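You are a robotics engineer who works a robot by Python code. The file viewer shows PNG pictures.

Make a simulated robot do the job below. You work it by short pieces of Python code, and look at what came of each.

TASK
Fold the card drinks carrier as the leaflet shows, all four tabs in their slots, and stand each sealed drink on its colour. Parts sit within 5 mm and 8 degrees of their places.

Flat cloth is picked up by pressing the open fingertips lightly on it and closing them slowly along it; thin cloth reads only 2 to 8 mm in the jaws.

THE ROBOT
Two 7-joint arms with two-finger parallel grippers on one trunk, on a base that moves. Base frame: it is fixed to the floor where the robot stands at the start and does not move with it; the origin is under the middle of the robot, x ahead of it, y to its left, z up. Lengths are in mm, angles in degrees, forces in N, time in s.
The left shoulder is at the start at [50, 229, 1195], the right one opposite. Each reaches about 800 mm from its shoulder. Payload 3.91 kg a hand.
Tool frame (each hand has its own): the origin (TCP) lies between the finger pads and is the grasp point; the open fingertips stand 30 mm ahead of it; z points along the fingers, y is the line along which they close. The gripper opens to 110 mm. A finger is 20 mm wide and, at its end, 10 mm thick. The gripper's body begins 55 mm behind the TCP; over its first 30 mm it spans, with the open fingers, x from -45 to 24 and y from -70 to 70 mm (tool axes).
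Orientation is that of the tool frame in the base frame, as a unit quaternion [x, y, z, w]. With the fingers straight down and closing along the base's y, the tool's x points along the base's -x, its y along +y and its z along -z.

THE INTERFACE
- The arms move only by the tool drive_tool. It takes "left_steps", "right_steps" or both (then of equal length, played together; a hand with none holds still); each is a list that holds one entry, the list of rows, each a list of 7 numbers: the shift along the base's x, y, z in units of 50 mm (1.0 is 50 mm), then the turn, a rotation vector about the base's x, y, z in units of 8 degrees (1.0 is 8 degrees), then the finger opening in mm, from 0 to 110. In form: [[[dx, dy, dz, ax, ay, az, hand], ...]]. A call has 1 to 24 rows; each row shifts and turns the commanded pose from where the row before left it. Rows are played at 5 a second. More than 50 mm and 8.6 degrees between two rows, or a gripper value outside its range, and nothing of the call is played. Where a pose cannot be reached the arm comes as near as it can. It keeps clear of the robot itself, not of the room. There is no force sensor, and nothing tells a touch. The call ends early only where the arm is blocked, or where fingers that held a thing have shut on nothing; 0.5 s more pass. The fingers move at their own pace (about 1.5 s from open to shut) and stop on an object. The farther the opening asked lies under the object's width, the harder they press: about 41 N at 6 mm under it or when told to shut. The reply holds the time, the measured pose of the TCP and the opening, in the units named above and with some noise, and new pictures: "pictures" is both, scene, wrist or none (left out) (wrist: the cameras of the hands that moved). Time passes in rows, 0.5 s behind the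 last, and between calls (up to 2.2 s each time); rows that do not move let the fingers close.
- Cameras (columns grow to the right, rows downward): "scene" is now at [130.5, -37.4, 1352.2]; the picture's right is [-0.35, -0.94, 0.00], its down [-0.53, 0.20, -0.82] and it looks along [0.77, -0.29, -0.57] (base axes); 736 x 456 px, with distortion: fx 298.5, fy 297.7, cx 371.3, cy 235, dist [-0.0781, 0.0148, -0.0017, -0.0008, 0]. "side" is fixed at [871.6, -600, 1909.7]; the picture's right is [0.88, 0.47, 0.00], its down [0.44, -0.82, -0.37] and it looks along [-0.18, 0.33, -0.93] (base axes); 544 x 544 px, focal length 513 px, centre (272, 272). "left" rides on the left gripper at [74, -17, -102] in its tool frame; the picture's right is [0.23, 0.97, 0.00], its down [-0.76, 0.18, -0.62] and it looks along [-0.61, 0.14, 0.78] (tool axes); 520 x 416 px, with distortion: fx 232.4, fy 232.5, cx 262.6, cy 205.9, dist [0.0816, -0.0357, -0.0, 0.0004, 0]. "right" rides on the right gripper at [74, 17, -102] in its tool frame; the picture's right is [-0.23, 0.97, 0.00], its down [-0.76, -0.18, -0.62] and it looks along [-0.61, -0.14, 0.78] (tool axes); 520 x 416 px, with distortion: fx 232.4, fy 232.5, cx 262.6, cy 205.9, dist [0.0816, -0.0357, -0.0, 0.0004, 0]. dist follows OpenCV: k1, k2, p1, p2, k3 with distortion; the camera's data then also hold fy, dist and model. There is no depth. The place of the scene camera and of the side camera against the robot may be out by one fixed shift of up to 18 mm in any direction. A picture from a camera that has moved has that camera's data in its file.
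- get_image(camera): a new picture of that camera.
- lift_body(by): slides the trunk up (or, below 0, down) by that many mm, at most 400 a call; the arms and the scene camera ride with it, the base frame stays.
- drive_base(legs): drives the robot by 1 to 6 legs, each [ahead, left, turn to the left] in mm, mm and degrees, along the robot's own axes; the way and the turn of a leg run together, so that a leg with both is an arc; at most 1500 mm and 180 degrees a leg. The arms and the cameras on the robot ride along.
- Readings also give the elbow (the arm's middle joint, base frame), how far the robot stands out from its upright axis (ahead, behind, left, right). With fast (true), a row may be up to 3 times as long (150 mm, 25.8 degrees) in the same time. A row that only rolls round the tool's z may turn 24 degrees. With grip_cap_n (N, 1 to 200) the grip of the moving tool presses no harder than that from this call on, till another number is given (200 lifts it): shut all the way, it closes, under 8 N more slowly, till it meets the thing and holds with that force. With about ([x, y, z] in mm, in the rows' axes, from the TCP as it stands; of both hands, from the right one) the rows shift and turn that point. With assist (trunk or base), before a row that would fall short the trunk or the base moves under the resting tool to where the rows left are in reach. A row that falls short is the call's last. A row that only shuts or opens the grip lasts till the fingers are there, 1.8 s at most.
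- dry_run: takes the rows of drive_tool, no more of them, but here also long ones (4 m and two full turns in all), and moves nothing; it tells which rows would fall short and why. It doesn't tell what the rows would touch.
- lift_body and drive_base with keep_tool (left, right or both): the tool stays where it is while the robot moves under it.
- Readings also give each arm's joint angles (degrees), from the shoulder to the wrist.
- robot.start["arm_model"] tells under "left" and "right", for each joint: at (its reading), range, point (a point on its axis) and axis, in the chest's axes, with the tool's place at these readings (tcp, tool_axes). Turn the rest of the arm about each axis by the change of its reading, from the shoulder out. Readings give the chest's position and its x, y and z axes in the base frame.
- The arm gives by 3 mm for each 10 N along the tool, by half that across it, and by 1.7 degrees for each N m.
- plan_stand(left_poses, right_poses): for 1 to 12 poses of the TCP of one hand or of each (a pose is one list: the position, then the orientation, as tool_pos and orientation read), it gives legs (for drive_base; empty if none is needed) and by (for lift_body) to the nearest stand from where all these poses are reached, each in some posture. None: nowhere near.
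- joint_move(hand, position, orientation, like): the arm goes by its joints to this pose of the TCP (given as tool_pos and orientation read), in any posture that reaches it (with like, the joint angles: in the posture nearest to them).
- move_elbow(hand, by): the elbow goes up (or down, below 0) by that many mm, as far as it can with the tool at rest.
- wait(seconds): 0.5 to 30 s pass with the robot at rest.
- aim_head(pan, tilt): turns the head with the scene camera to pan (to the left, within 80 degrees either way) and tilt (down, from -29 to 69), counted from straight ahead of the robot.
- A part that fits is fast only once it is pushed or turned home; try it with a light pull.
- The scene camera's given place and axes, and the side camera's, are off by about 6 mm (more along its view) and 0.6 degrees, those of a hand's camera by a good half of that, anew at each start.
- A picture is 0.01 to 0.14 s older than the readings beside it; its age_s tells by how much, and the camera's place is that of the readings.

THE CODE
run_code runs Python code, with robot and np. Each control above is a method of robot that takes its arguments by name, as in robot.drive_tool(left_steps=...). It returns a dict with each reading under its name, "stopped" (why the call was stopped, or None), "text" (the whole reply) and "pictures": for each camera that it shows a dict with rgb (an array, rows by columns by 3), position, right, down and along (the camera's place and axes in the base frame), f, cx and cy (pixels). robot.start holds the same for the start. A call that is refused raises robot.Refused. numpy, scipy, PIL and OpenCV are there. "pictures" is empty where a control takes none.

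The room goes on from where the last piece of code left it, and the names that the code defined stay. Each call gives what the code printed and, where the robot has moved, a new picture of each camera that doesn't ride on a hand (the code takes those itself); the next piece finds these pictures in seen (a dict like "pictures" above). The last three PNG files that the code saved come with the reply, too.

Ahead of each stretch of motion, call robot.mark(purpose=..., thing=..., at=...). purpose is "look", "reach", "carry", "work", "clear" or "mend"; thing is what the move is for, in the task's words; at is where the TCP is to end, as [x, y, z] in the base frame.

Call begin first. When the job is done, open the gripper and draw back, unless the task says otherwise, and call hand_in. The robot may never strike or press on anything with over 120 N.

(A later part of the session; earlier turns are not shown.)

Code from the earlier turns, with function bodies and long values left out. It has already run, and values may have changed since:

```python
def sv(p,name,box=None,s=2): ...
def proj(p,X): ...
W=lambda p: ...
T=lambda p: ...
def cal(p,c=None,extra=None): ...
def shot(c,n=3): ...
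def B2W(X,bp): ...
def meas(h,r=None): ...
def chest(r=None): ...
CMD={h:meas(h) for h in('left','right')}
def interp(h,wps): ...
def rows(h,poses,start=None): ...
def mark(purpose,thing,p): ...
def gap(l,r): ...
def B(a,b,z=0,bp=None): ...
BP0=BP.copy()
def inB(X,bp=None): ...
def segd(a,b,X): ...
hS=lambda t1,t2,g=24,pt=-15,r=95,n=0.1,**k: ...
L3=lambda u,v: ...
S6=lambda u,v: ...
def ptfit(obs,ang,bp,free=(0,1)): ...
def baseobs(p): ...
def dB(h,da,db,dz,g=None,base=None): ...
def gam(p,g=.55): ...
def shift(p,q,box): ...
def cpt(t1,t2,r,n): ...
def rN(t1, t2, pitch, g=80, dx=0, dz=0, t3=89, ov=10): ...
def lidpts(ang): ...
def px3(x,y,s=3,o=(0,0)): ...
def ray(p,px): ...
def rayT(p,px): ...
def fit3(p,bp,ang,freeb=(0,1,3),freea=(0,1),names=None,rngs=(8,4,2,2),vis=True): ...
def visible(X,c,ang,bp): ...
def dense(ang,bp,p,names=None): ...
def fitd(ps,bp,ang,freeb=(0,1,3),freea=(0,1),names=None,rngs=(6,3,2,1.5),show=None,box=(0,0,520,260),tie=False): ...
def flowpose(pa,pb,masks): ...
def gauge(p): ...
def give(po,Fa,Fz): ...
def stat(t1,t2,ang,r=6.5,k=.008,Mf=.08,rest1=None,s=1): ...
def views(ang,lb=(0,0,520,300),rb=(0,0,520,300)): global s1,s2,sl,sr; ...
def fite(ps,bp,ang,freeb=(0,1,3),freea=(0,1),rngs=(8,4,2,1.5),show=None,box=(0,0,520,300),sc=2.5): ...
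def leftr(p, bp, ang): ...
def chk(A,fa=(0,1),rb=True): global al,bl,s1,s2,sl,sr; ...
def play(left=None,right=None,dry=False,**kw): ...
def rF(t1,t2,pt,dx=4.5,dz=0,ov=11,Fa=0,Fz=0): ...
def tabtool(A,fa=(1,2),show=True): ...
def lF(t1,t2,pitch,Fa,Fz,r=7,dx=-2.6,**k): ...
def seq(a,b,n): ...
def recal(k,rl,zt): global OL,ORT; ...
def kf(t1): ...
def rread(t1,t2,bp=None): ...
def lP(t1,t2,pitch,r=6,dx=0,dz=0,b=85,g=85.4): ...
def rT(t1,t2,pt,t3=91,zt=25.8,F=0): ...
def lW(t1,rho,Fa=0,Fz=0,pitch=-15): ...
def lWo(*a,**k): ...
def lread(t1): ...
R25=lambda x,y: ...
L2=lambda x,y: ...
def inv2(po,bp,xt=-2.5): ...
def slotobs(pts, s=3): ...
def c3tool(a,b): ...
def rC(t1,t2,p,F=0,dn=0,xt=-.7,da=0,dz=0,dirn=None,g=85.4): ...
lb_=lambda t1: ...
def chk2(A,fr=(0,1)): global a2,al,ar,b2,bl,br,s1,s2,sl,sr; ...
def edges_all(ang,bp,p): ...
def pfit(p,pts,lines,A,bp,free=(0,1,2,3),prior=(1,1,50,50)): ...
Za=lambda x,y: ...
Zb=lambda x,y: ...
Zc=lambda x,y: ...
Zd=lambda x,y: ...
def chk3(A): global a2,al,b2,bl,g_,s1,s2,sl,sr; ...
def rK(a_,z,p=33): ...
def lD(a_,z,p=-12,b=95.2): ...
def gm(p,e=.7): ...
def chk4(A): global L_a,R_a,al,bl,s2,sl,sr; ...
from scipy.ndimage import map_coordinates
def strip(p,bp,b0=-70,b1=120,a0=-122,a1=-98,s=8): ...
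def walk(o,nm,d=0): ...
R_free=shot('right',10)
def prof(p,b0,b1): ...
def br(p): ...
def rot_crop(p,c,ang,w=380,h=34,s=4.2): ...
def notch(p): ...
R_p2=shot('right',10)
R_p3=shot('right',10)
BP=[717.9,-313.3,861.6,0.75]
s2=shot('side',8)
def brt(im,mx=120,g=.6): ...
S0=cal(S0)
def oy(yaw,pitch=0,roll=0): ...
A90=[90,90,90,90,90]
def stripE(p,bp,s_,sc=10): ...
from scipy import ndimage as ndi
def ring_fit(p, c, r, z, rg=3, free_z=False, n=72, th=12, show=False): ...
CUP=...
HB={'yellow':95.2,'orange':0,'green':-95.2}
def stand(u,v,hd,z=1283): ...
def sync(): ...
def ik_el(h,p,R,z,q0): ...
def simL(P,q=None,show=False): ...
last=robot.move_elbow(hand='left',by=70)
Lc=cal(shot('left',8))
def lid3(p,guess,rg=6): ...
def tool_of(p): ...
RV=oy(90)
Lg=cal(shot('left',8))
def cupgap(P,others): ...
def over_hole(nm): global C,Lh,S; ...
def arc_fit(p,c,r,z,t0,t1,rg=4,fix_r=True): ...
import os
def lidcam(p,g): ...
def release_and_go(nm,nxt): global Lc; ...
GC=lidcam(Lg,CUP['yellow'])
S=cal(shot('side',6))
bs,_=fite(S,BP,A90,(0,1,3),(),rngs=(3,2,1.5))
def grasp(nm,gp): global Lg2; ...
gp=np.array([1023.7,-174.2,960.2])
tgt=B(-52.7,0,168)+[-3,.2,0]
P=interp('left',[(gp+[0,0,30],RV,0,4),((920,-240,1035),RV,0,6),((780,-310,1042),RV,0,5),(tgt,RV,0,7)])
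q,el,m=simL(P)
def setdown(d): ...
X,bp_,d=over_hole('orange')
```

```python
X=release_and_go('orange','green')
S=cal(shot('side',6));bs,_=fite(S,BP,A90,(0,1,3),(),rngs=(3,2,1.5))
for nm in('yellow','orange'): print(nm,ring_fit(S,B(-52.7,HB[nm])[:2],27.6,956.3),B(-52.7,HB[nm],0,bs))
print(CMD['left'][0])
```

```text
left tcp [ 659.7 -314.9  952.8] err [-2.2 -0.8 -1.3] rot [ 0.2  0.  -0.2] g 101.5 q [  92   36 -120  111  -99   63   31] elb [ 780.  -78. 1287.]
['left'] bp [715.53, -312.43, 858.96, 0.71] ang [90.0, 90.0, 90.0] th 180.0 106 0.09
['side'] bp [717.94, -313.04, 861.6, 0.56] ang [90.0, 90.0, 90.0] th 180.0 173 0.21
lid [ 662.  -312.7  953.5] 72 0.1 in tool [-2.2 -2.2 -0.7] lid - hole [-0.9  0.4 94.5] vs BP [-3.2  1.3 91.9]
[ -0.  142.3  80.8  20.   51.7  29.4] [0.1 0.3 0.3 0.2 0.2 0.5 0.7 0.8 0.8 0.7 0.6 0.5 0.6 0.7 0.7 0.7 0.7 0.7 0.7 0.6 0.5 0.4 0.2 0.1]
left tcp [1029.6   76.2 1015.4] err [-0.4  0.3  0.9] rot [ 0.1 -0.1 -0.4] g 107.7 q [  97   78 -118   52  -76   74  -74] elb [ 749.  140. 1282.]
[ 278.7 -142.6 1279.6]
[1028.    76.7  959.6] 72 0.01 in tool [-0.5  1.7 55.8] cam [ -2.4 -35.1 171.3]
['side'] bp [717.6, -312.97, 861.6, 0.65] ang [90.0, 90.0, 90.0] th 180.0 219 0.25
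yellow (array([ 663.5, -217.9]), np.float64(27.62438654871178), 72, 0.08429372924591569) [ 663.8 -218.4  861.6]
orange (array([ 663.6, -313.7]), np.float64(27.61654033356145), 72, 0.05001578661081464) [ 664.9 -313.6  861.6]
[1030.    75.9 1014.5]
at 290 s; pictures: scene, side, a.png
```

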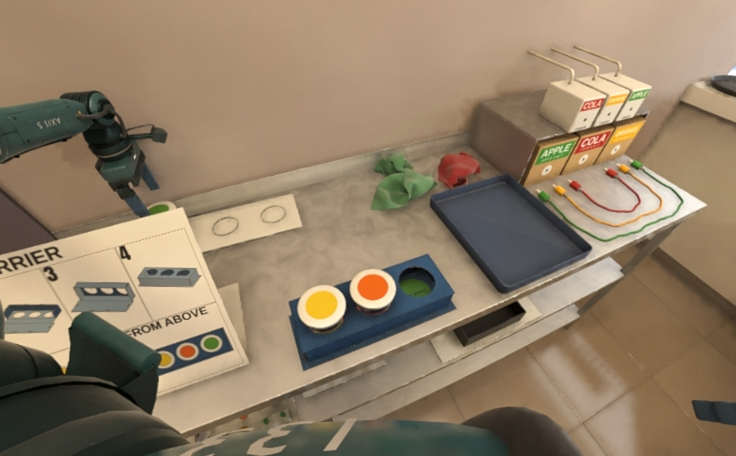

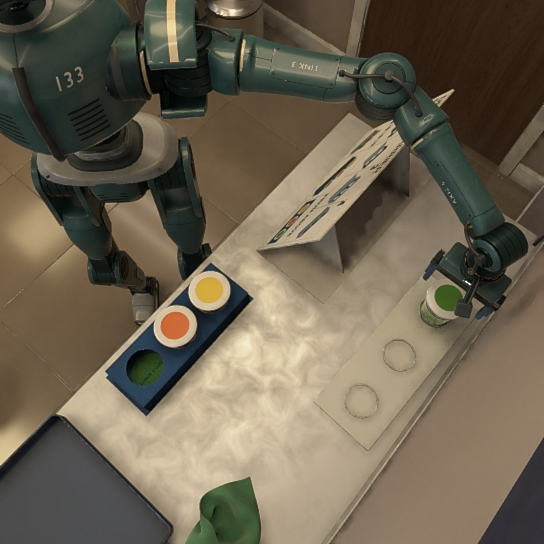

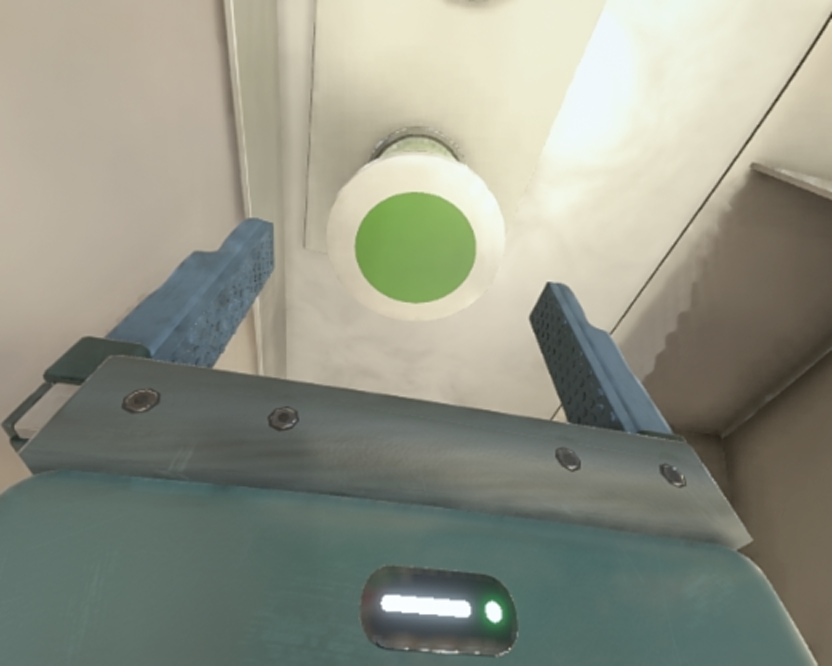

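```python
gp=np.array([1030.1,76.8,959.5]);grasp('green',gp)
tgt=B(-52.7,-95.2,168)+[-2.8,.2,0]
P=interp('left',[(gp+[0,0,30],RV,0,4),((940,-130,1040),RV,0,7),((785,-380,1042),RV,0,7),(tgt,RV,0,6)])
q,el,m=simL(P);st_=np.linalg.norm(np.array(rows('left',P))[:,:3],axis=1);print(m,st_.round(2),min(np.linalg.norm(p[0][:2]-[663.6,-313.7]) for p in P));assert m[1]>95 and m[2]>45
mark('carry','green sealed drink (Apple Spritz)',B(-52.7,-95.2,95))
play(left=P);print(chest()[0])
X,bp_,d=over_hole('green');print(lidcam(Lh,X))
```

```text
[ -0.  113.7 169.5  20.6  46.1  93. ]
left tcp [1029.7   76.8  959.6] err [-0.4  0.   0.1] rot [ 0.1  0.1 -0.2] g 82.8 q [  86   74 -118   47  -68   66  -77] elb [ 754.  122. 1262.]
lid in cam [ -3.6  -2.  128.2] [ -3.6  -1.5 127.9]
[ -0.  114.8  94.6  31.9  46.4  48.7] [0.1 0.2 0.2 0.2 0.2 0.5 0.7 0.8 0.9 0.9 0.8 0.8 0.9 1.  1.  0.9 0.7 0.6 0.5 0.6 0.5 0.5 0.3 0.1] 94.115496584489
Traceback (most recent call last):
  File "code176", line 6, in <module>
    play(left=P);print(chest()[0])
    ~~~~^^^^^^^^
  File "code98", line 10, in play
    ok=_play(left,right,dry,**kw)
  File "code12", line 24, in play
    rr=np.array(rows(h,v));assert np.linalg.norm(rr[:,:3],axis=1).max()<=1 and np.linalg.norm(rr[:,3:6],axis=1).max()<=1.07,(h,np.linalg.norm(rr[:,:3],axis=1).max(),np.linalg.norm(rr[:,3:6],axis=1).max())
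                                  ^^^^^^^^^^^^^^^^^^^^^^^^^^^^^^^^^^^^^^^^^^^^^^^^^^^^^^^^^^^^^^^^^^^^^^^^^^^^^^^^^^^^^^^^^
AssertionError: ('left', np.float64(1.0044365049428303), np.float64(0.0))
at 293 s; pictures: scene, side
```

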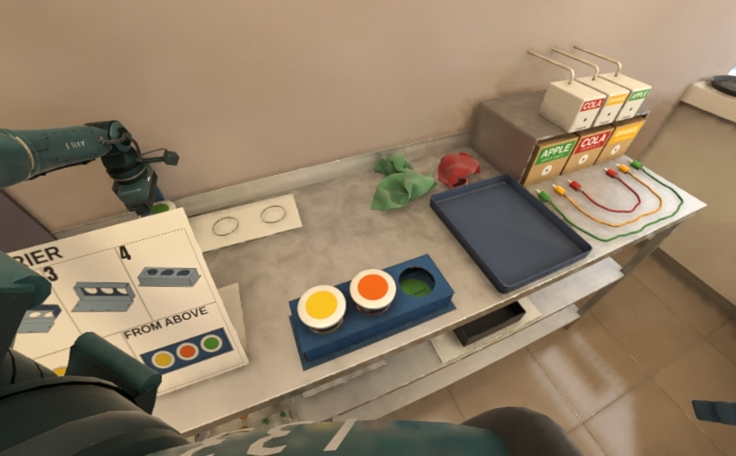

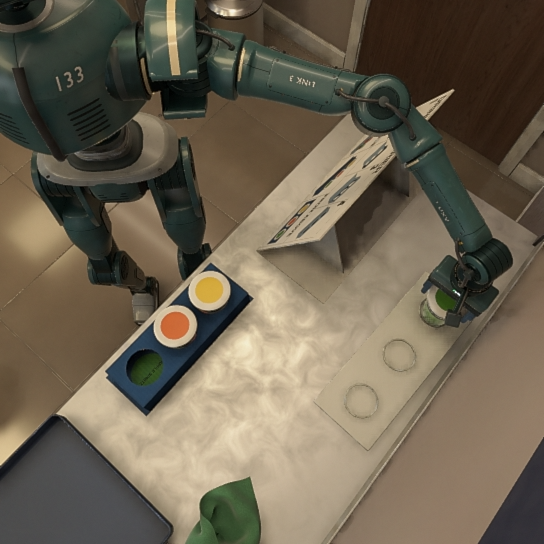

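```python
P=interp('left',[(gp+[0,0,25],RV,0,3),((935,-145,1040),RV,0,8),((790,-375,1042),RV,0,7),(tgt,RV,0,6)])
q,el,m=simL(P);st_=np.linalg.norm(np.array(rows('left',P))[:,:3],axis=1);print(m,st_.round(2),min(np.linalg.norm(p[0][:2]-[663.6,-313.7]) for p in P));assert m[1]>95 and m[2]>45
mark('carry','green sealed drink (Apple Spritz)',B(-52.7,-95.2,95))
play(left=P);print(chest()[0])
X,bp_,d=over_hole('green');print(lidcam(Lh,X))
```

```text
[ -0.  115.5  98.2  31.9  46.6  48.7] [0.1 0.2 0.2 0.2 0.4 0.6 0.7 0.8 0.8 0.8 0.7 0.8 0.9 0.9 0.9 0.8 0.7 0.5 0.5 0.6 0.6 0.5 0.3 0.1] 93.69063024023389
left tcp [ 662.  -409.7 1030.5] err [-1.6 -0.7  0.9] rot [ 0.1  0.1 -0.2] g 82.8 q [ 100   23 -114   95  -82   70   23] elb [ 758. -142. 1322.]
[ 279.  -141.8 1281.6]
['left'] bp [714.51, -311.6, 860.17, 0.7] ang [90.0, 90.0, 90.0] th 180.0 58 0.01
['side'] bp [717.83, -312.91, 861.6, 0.63] ang [90.0, 90.0, 90.0] th 180.0 176 0.26
lid [ 661.8 -409.6 1030.9] 72 0.1 in tool [-0.   0.2 -0.3] lid - hole [ -1.1  -2.2 170.7] vs BP [ -4.6  -0.5 169.3]
[ -3.6  -2.1 128.1]
at 299 s; pictures: scene, side, a.png, b.png
```

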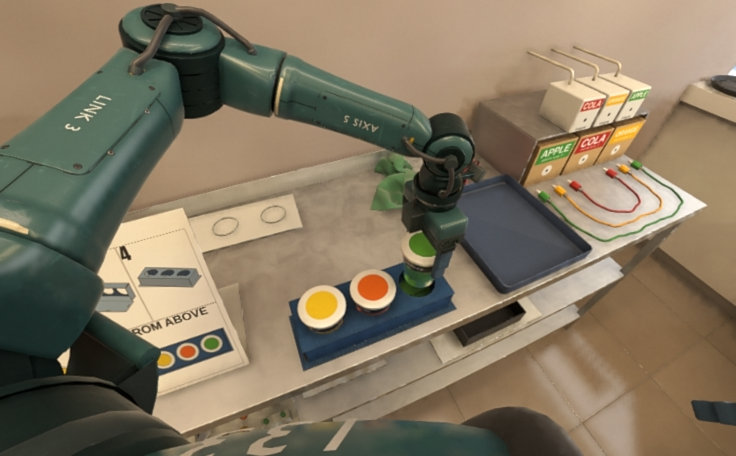

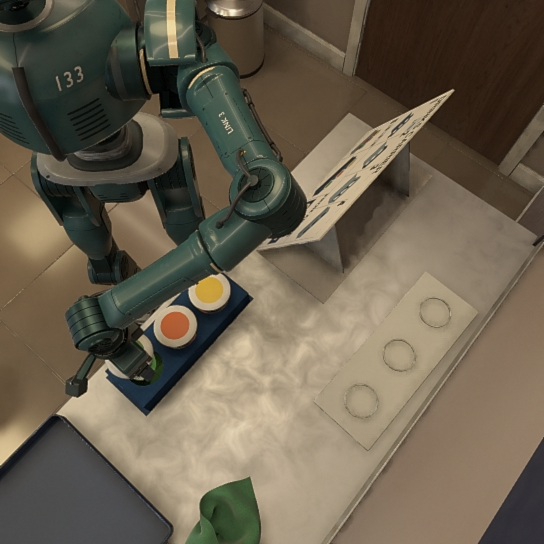

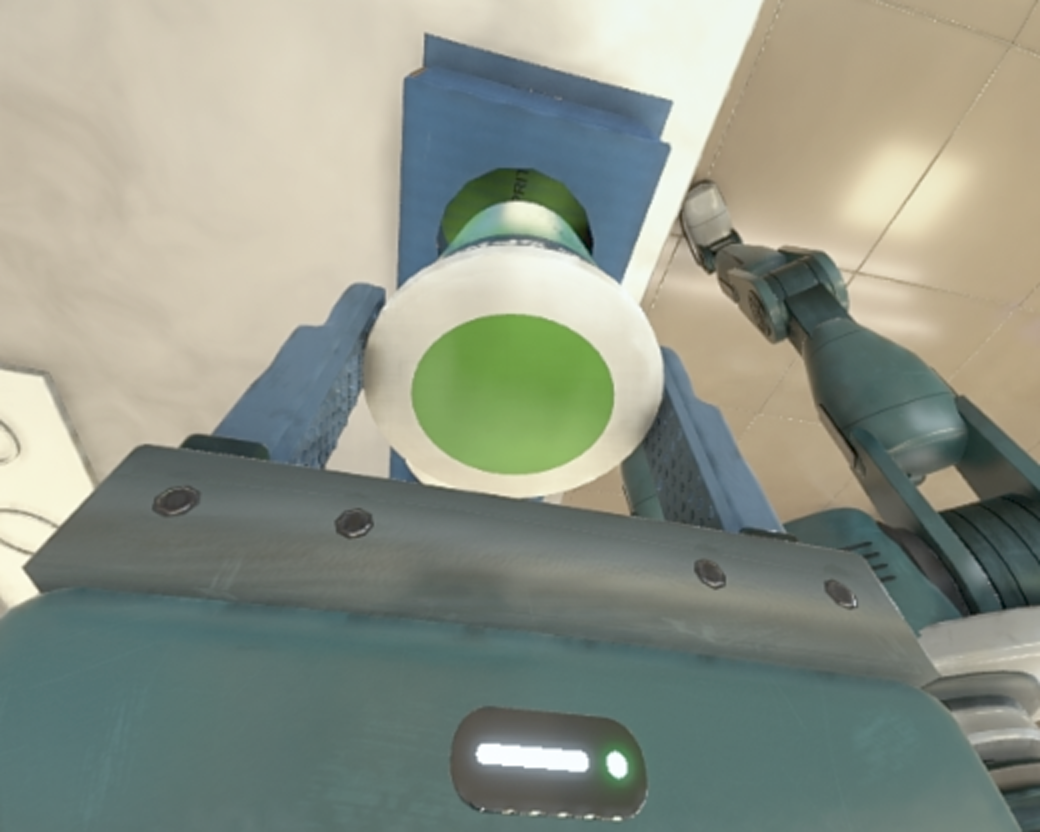

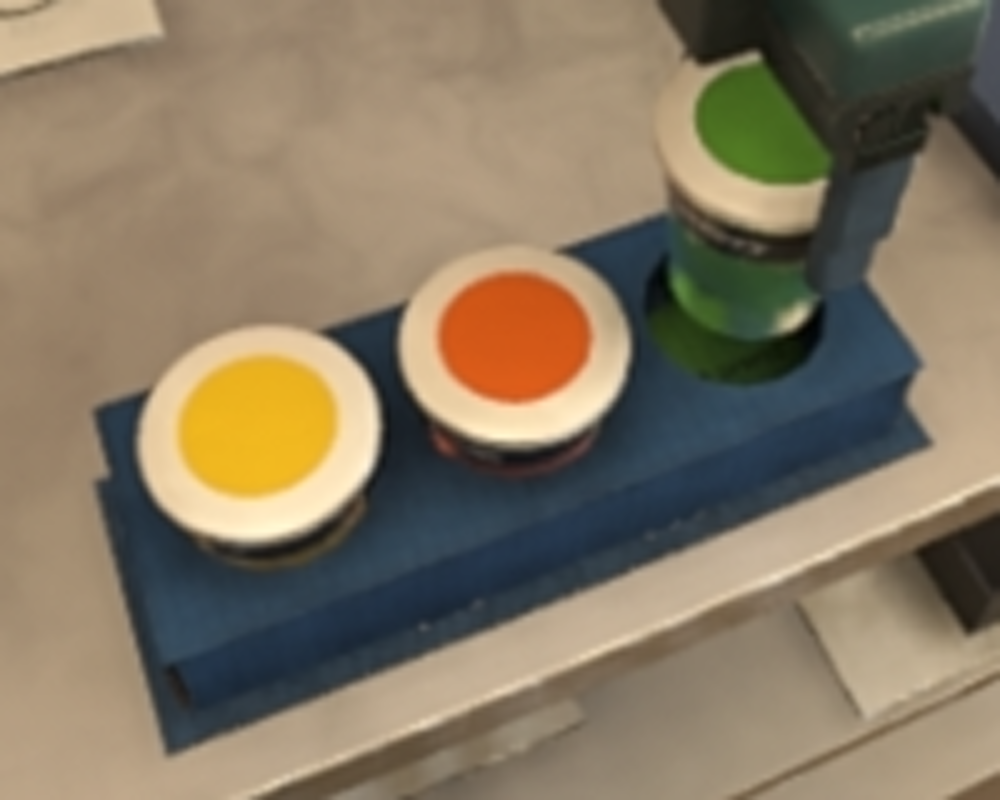

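```python
hc=B(-52.7,-95.2,55,bp_);c_,r_,e_=arc_fit(Lh,hc[:2],36.2,hc[2],-160,-20);print(hc,c_,X[:2]-c_,e_)
d2=d.copy();d2[:2]=(d[:2]+X[:2]-c_)/2;d2[1]=max(d2[1],-1.5);d2[0]-=.3;print(d2);assert np.abs(d2[:2]).max()<3
sv(br(Lh),'c.png',(190,5,345,100),7)
setdown(d2);X,bp_,d=over_hole('green');print(lidcam(Lh,X))
```

```text
[ 663.  -407.4  915.2] [ 662.9 -407.5] [-1.1 -2.1] 0.2
[ -1.4  -1.5 170.7]
[ 664.8 -407.3  952.1] [ -0.  189.8 298.1 397.2  90.6  48.9]
left tcp [ 664.2 -408.   953.2] err [-0.6 -0.8  1.1] rot [ 0.   0.  -0.2] g 82.8 q [  92   21 -118   91  -88   63   24] elb [ 755. -156. 1280.]
['left'] bp [715.35, -312.2, 859.13, 0.65] ang [90.0, 90.0, 90.0] th 180.0 69 0.03
['side'] bp [718.06, -312.66, 861.6, 0.72] ang [90.0, 90.0, 90.0] th 180.0 167 0.26
lid [ 664.3 -407.8  953.7] 72 0.09 in tool [-0.2 -0.1 -0.5] lid - hole [ 0.6  0.2 94.6] vs BP [-2.1  1.4 92.1]
[ -3.6  -2.1 128.2]
at 301 s; pictures: scene, side, c.png, a.png, b.png
```

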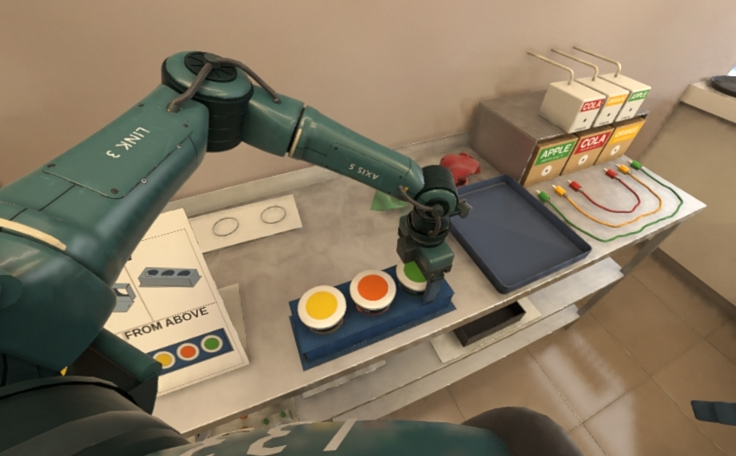

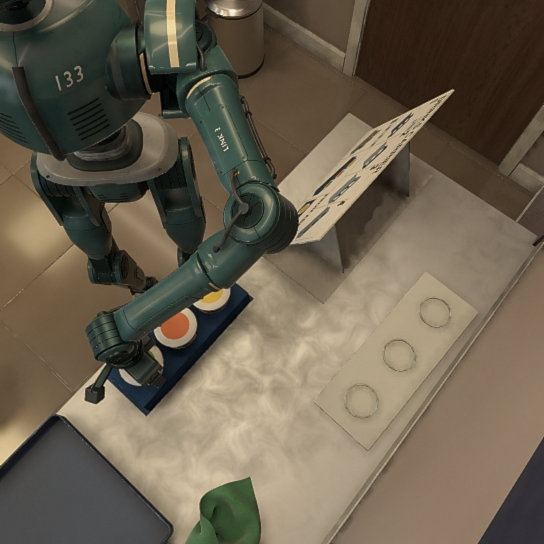

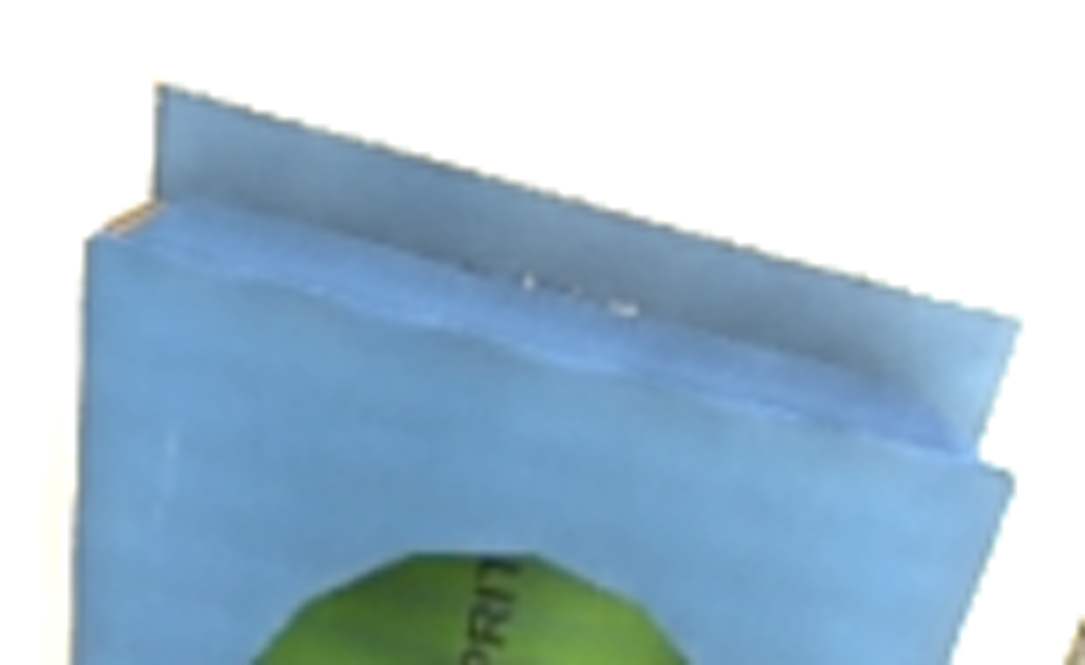

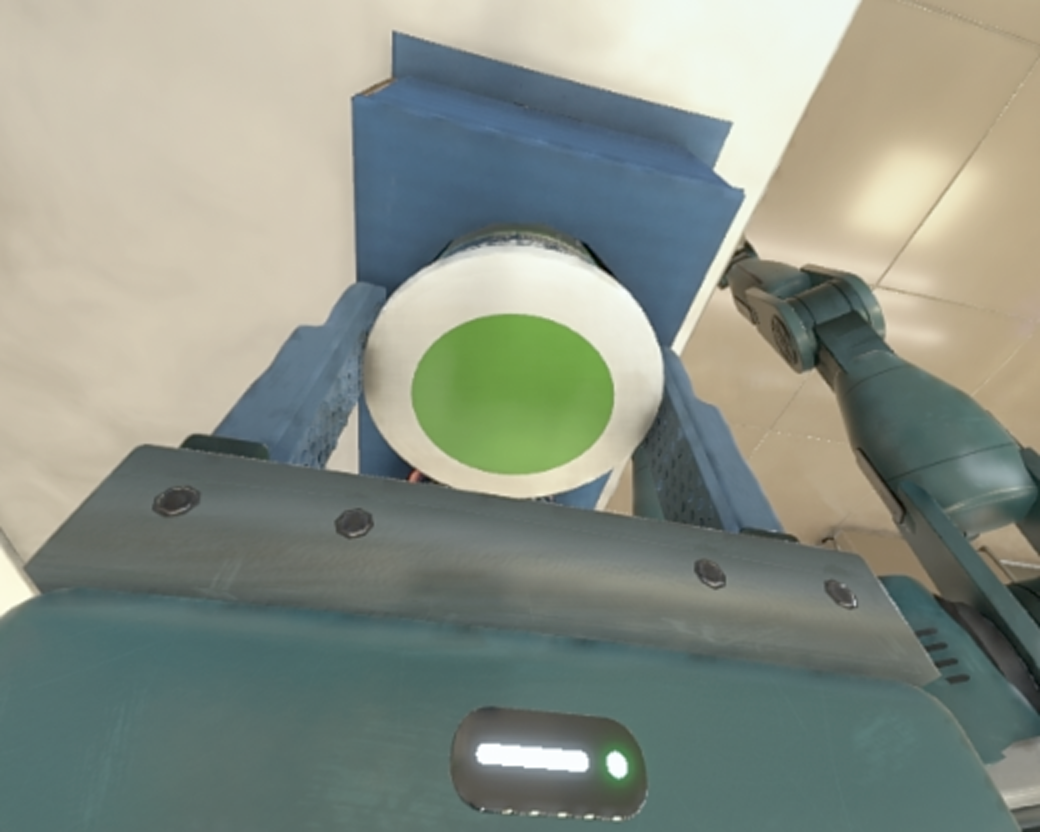

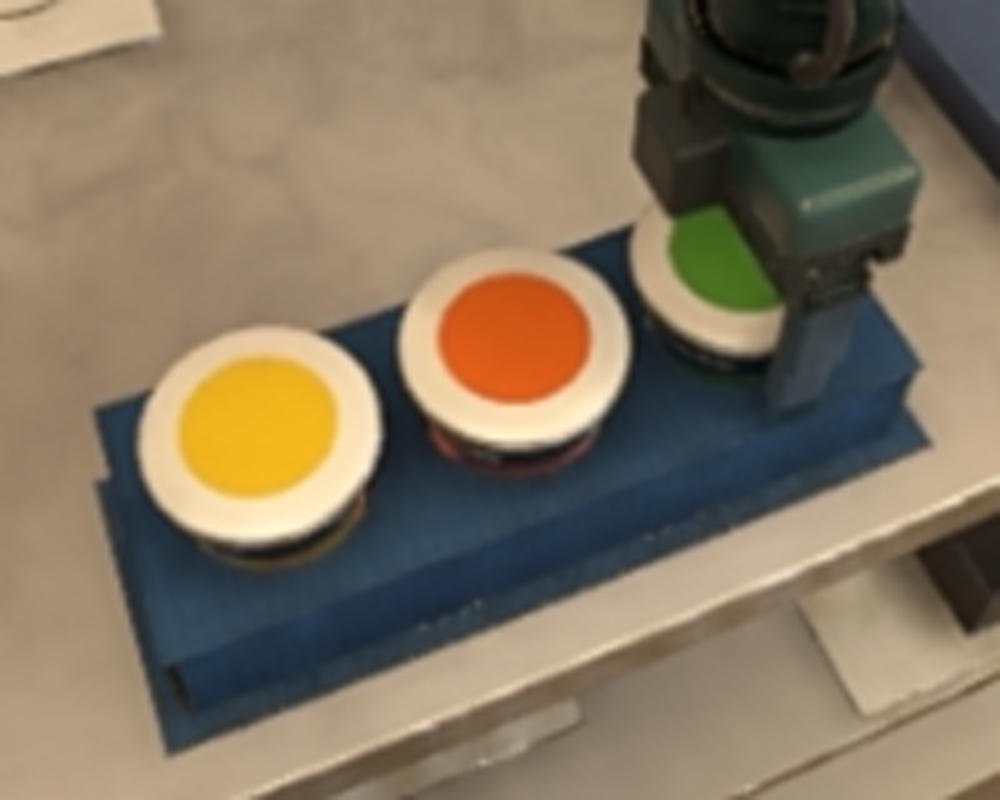

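```python
release_and_go('green',None)
p=CMD['left'][0].copy();tgt=np.array([535,-470,1110.])
P=interp('left',[(p+[0,0,55],RV,108,4),(tgt,oy(62),110,8)]);m=simL(P)[2];print(m,min(gap(l,CMD['right']) for l in P));assert m[1]>100
mark('clear','filled drinks carrier',tgt)
play(left=P)
S=cal(shot('side',8));C=cal(shot('scene',8));Lf=cal(shot('left',8))
bs,as_=fite(S,BP,A90,(0,1,3),(),rngs=(3,2,1.5));bl,al=fite(Lf,BP,A90,(0,1,2,3),(),rngs=(4,2,1.5));bc,ac=fite(C,[714,-313,861.6,.7],A90,(0,1,3),(),rngs=(3,2,1.5))
for nm in HB:
    print(nm,'side',ring_fit(S,B(-52.7,HB[nm])[:2],27.6,956.3)[0]-B(-52.7,HB[nm],0,bs)[:2],'scene',ring_fit(C,B(-52.7,HB[nm],0,bc)[:2],27.6,956.3)[0]-B(-52.7,HB[nm],0,bc)[:2])
print('carrier shift',np.linalg.norm(B(-58,0,0,bs)-B(-58,0,0,BP0)),bs[3]-BP0[3])
sv(gm(Lf),'a.png',None,2.4);sv(brt(C['rgb'],200,.75),'b.png',(270,220,470,380),6)
sv(np.hstack([S0['rgb'],S['rgb']]),'c.png',None,1.5)
```

```text
left tcp [ 663.7 -406.5  952. ] err [-1.2  0.8 -0.1] rot [ 0.   0.  -0.2] g 101.8 q [  92   21 -118   91  -89   62   24] elb [ 754. -157. 1283.]
['left'] bp [713.75, -311.48, 860.04, 0.68] ang [90.0, 90.0, 90.0] th 180.0 67 0.04
['side'] bp [718.04, -312.54, 861.6, 0.74] ang [90.0, 90.0, 90.0] th 180.0 168 0.26
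lid [ 662.9 -407.2  954.6] 72 0.1 in tool [ 0.7  0.7 -2.6] lid - hole [ 0.8  0.1 94.6] vs BP [-3.5  1.9 93. ]
[ -0.  192.  298.5 386.2  89.9  48.5] 197.9
left tcp [ 533.9 -469.9 1111.6] err [-1.1  0.1  1.6] rot [ 0.3  0.  -0.3] g 107.9 q [ 105    5 -103   90  -74   78    8] elb [ 693. -221. 1357.]
['side'] bp [717.53, -313.0, 861.6, 0.58] ang [90.0, 90.0, 90.0] th 180.0 214 0.26
['left'] bp [717.25, -312.73, 856.09, 0.67] ang [90.0, 90.0, 90.0] th 180.0 108 0.02
['scene'] bp [712.55, -311.65, 861.6, 0.68] ang [90.0, 90.0, 90.0] th 180.0 187 0.45
yellow side [-0.4  0.4] scene [-2.  -1.3]
orange side [-1.2 -0.2] scene [-3.  -1.2]
green side [0.4 1.3] scene [-1.6  0.8]
carrier shift 39.31116352661494 0.42377343188549904
at 305 s; pictures: scene, side, a.png, b.png, c.png
```

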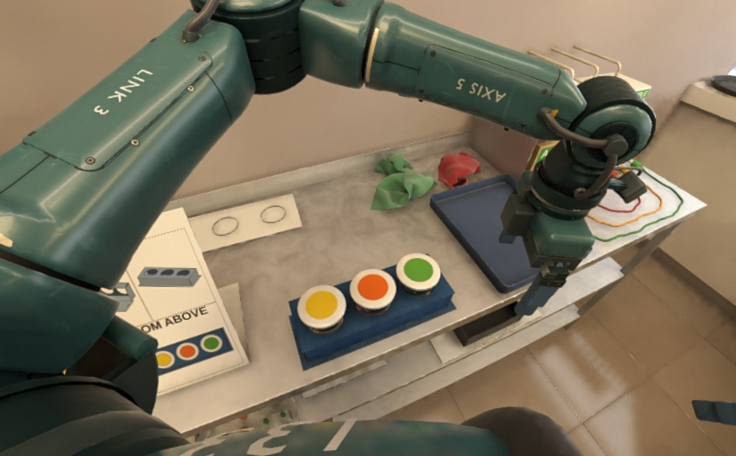

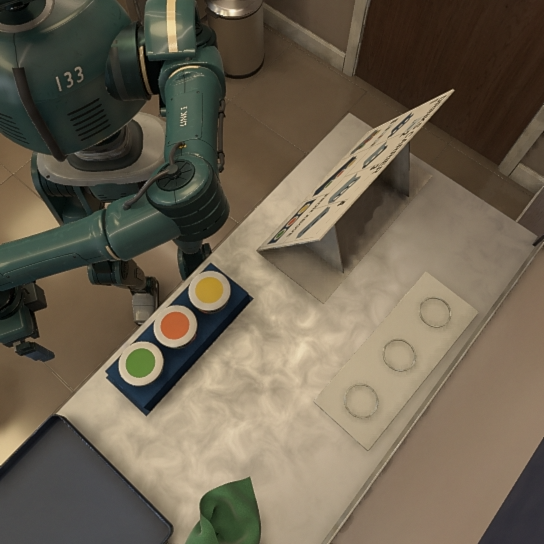

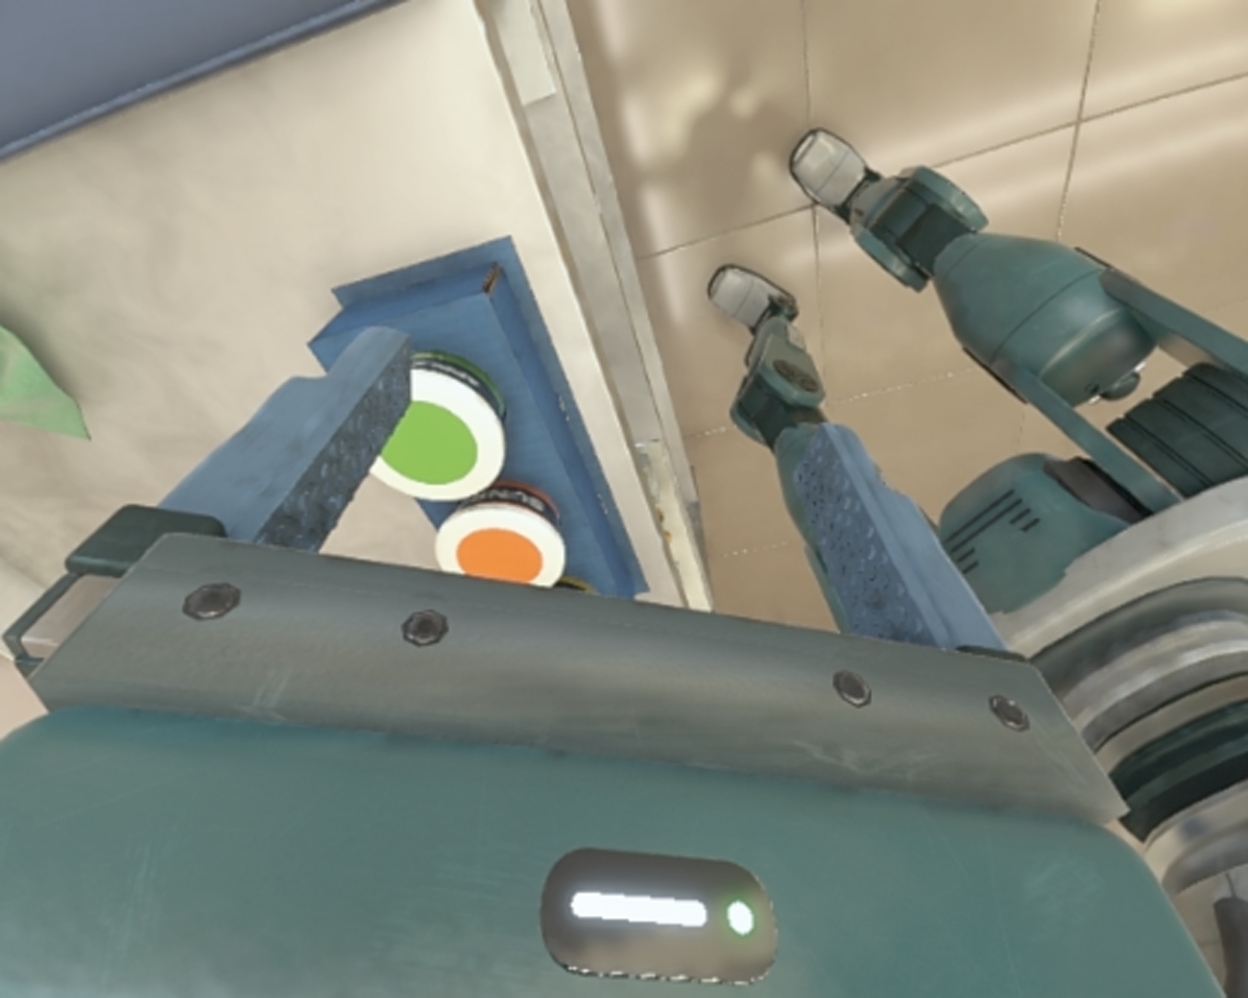

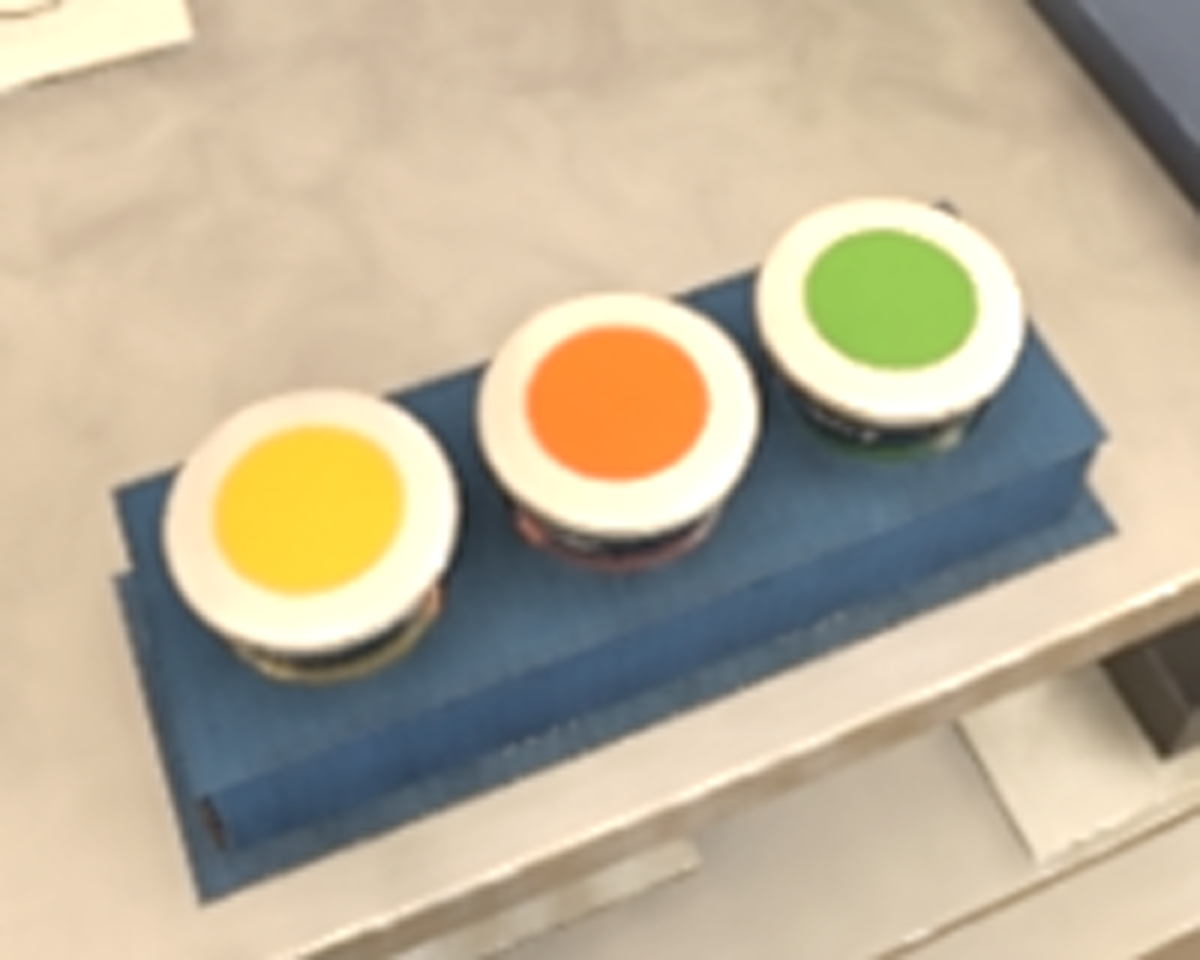

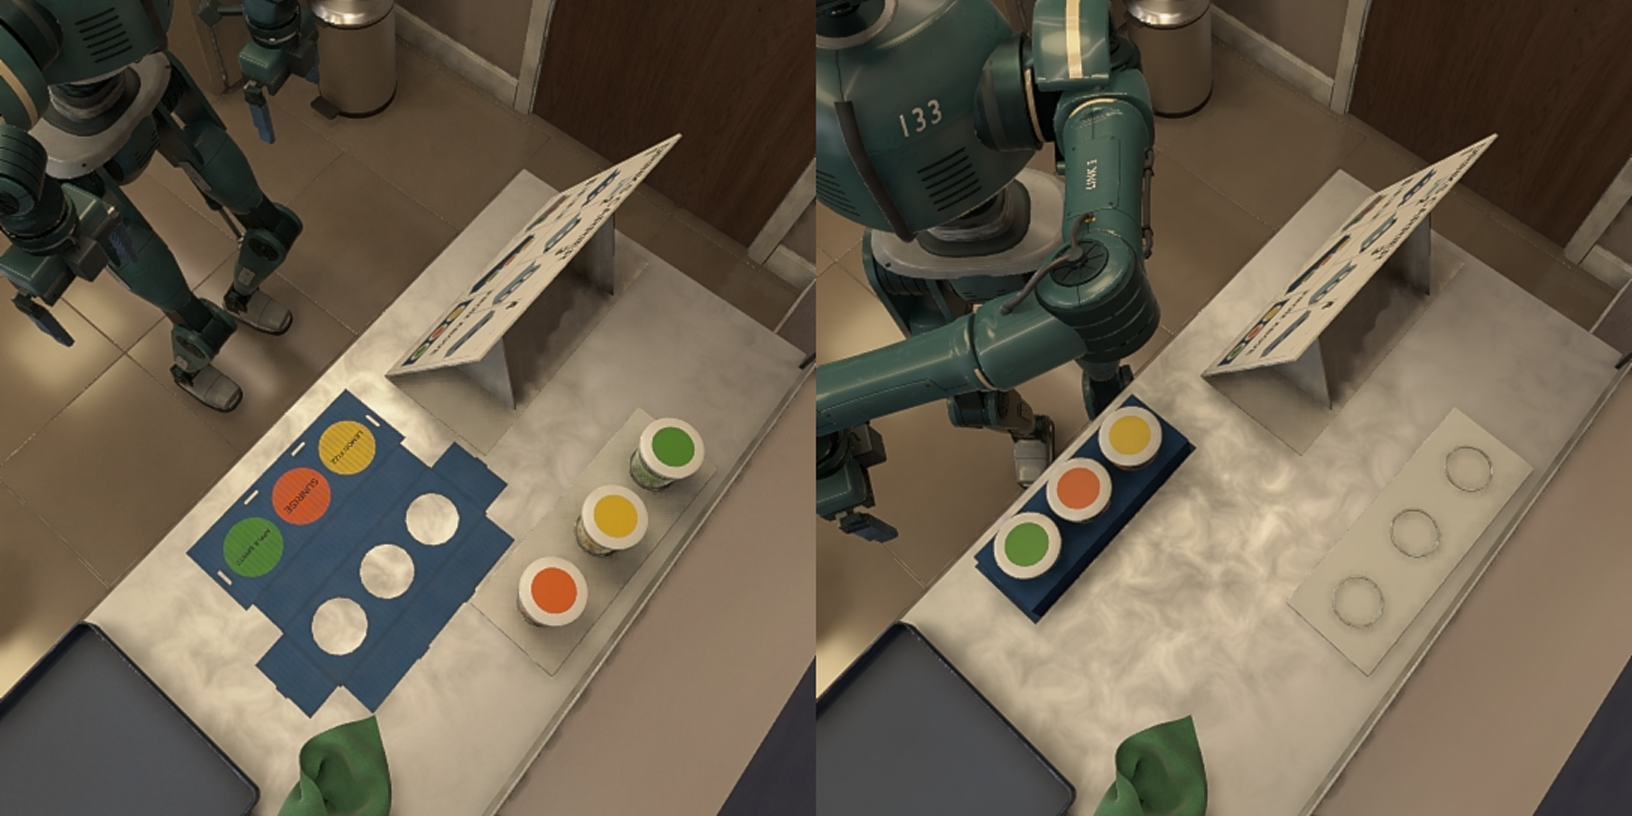

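```python
fite(S,BP,A90,rngs=(3,2,1.5))
for nm,p_ in(('free',R_free),('p2',R_p2),('p3',R_p3)):
    q=cal(p_);im=p_['rgb'].astype(float)
    def samp(X,f): 
        u=proj(q,B2W(X.reshape(-1,3),BP));return map_coordinates(f,[u[:,1],u[:,0]],order=3).reshape(X.shape[:-1])
    # base front edge (top) and left edge, on z=0
    aa=np.arange(-112,-122,-.05);X=np.array([[[a_,b_,0] for b_ in np.arange(148,158,.5)] for a_ in aa]);af=aa[np.argmin(np.gradient(samp(X,im[...,2]).mean(1)))]
    o=inB(T(q['position']));k=(-117.2-o[0])/(af-o[0]);z0=o[2]*(1-k)   # plane height that puts the front edge at its place
    bb=np.arange(155,168,.05);X=np.array([[[a_,b_,z0] for a_ in np.arange(-114,-96,.5)] for b_ in bb]);be=bb[np.argmax(ndi.gaussian_filter1d(samp(X,im[...,0]).mean(1),6,order=1))]
    bb=np.arange(145,156,.05);X=np.array([[[-102.3,b_,z0+z] for z in np.arange(1.5,7,.25)] for b_ in bb]);y=samp(X,im[...,2]).mean(1);g=ndi.gaussian_filter1d(y,6,order=1)
    print(nm,'base edge',round(be,2),'flap inner/outer',round(bb[g.argmin()],2),round(bb[g.argmax()],2),'outer face to base edge',round(be-bb[g.argmax()],2),'(10.7 when centred in the slot)')
sv(np.vstack([strip(Lf,bl,a1=-95),strip(C,bc,a1=-95)]),'a.png',None,1)
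```

```text
['side'] bp [717.93, -312.6, 861.6, 0.6] ang [94.6, 90.2, 90.0] th 184.77 180 0.04
free base edge 161.9 flap inner/outer 148.4 152.15 outer face to base edge 9.75 (10.7 when centred in the slot)
p2 base edge 162.65 flap inner/outer 148.9 152.6 outer face to base edge 10.05 (10.7 when centred in the slot)
p3 base edge 161.9 flap inner/outer 149.7 151.8 outer face to base edge 10.1 (10.7 when centred in the slot)
at 305 s; pictures: a.png
```

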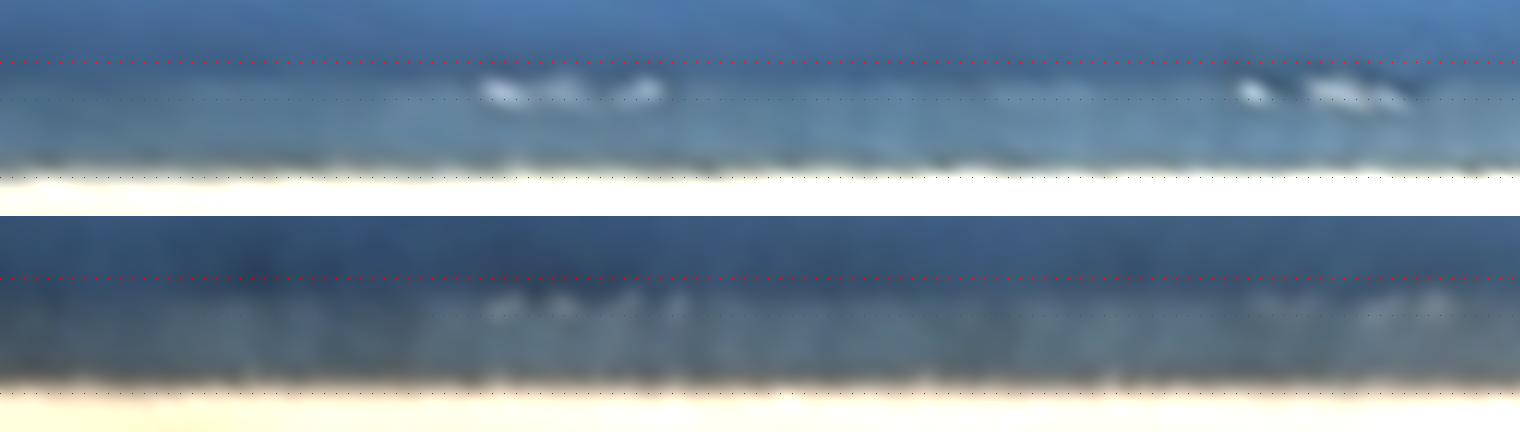

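```python
Sn=shot('side',8)
a_,b_=s2['rgb'].astype(float),Sn['rgb'].astype(float);b_*=a_[430:470,200:300].mean()/b_[430:470,200:300].mean()
df=np.abs(a_-b_).max(2);box=(slice(255,425),slice(95,265))
sv(np.hstack([brt(a_[box],160),brt(b_[box],160),np.repeat((df[box]*4).clip(0,255).astype('u1')[...,None],3,2)]),'a.png',None,3.2)
for nm,X in(('deck front right',(-106,-150,55)),('deck back right',(0,-150,55)),('deck back left',(0,150,55)),('base front right',(-117,-162,0))):
    u=proj(cal(Sn),W(B(*X)))[0].round().astype(int);print(nm,round(df[u[1]-3:u[1]+4,u[0]-3:u[0]+4].max(),1))
print(last['left_grip_width'],last['right_grip_width'])
```

```text
deck front right 168.2
deck back right 13.5
deck back left 12.5
base front right 27.7
107.9 107.9
at 305 s; pictures: a.png
```

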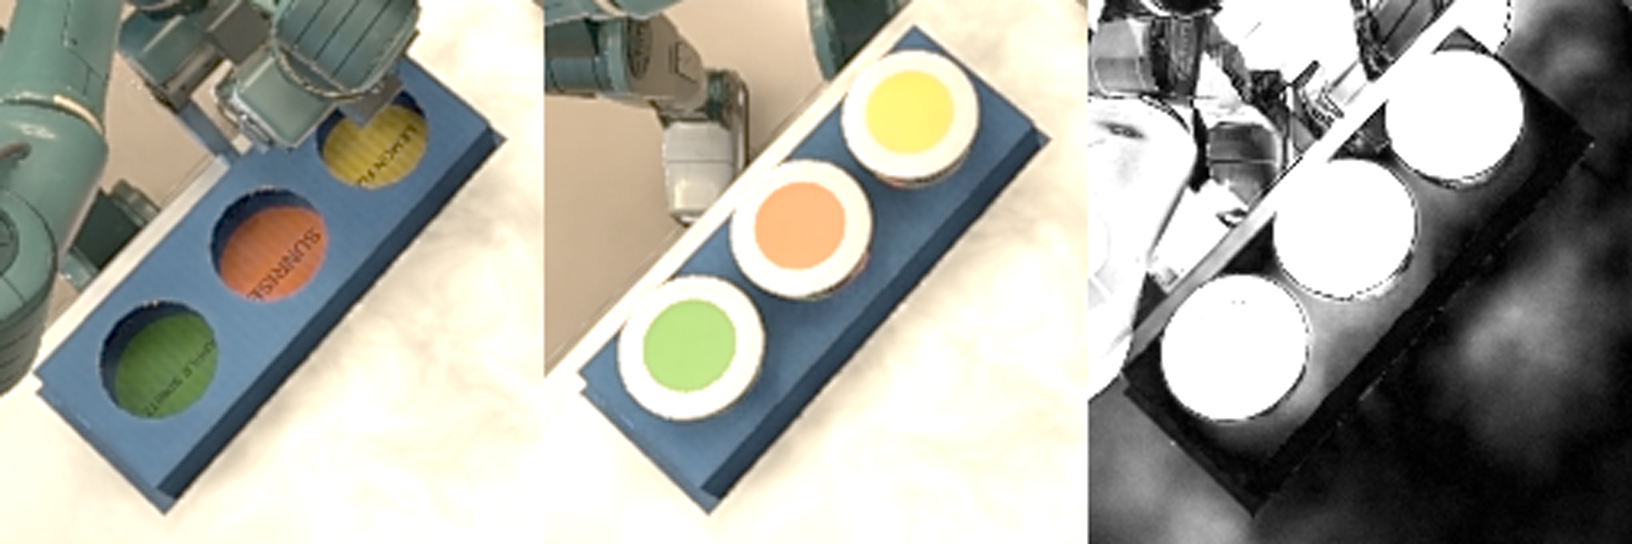

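Request:
hand_in()

```text
Handed in.
```

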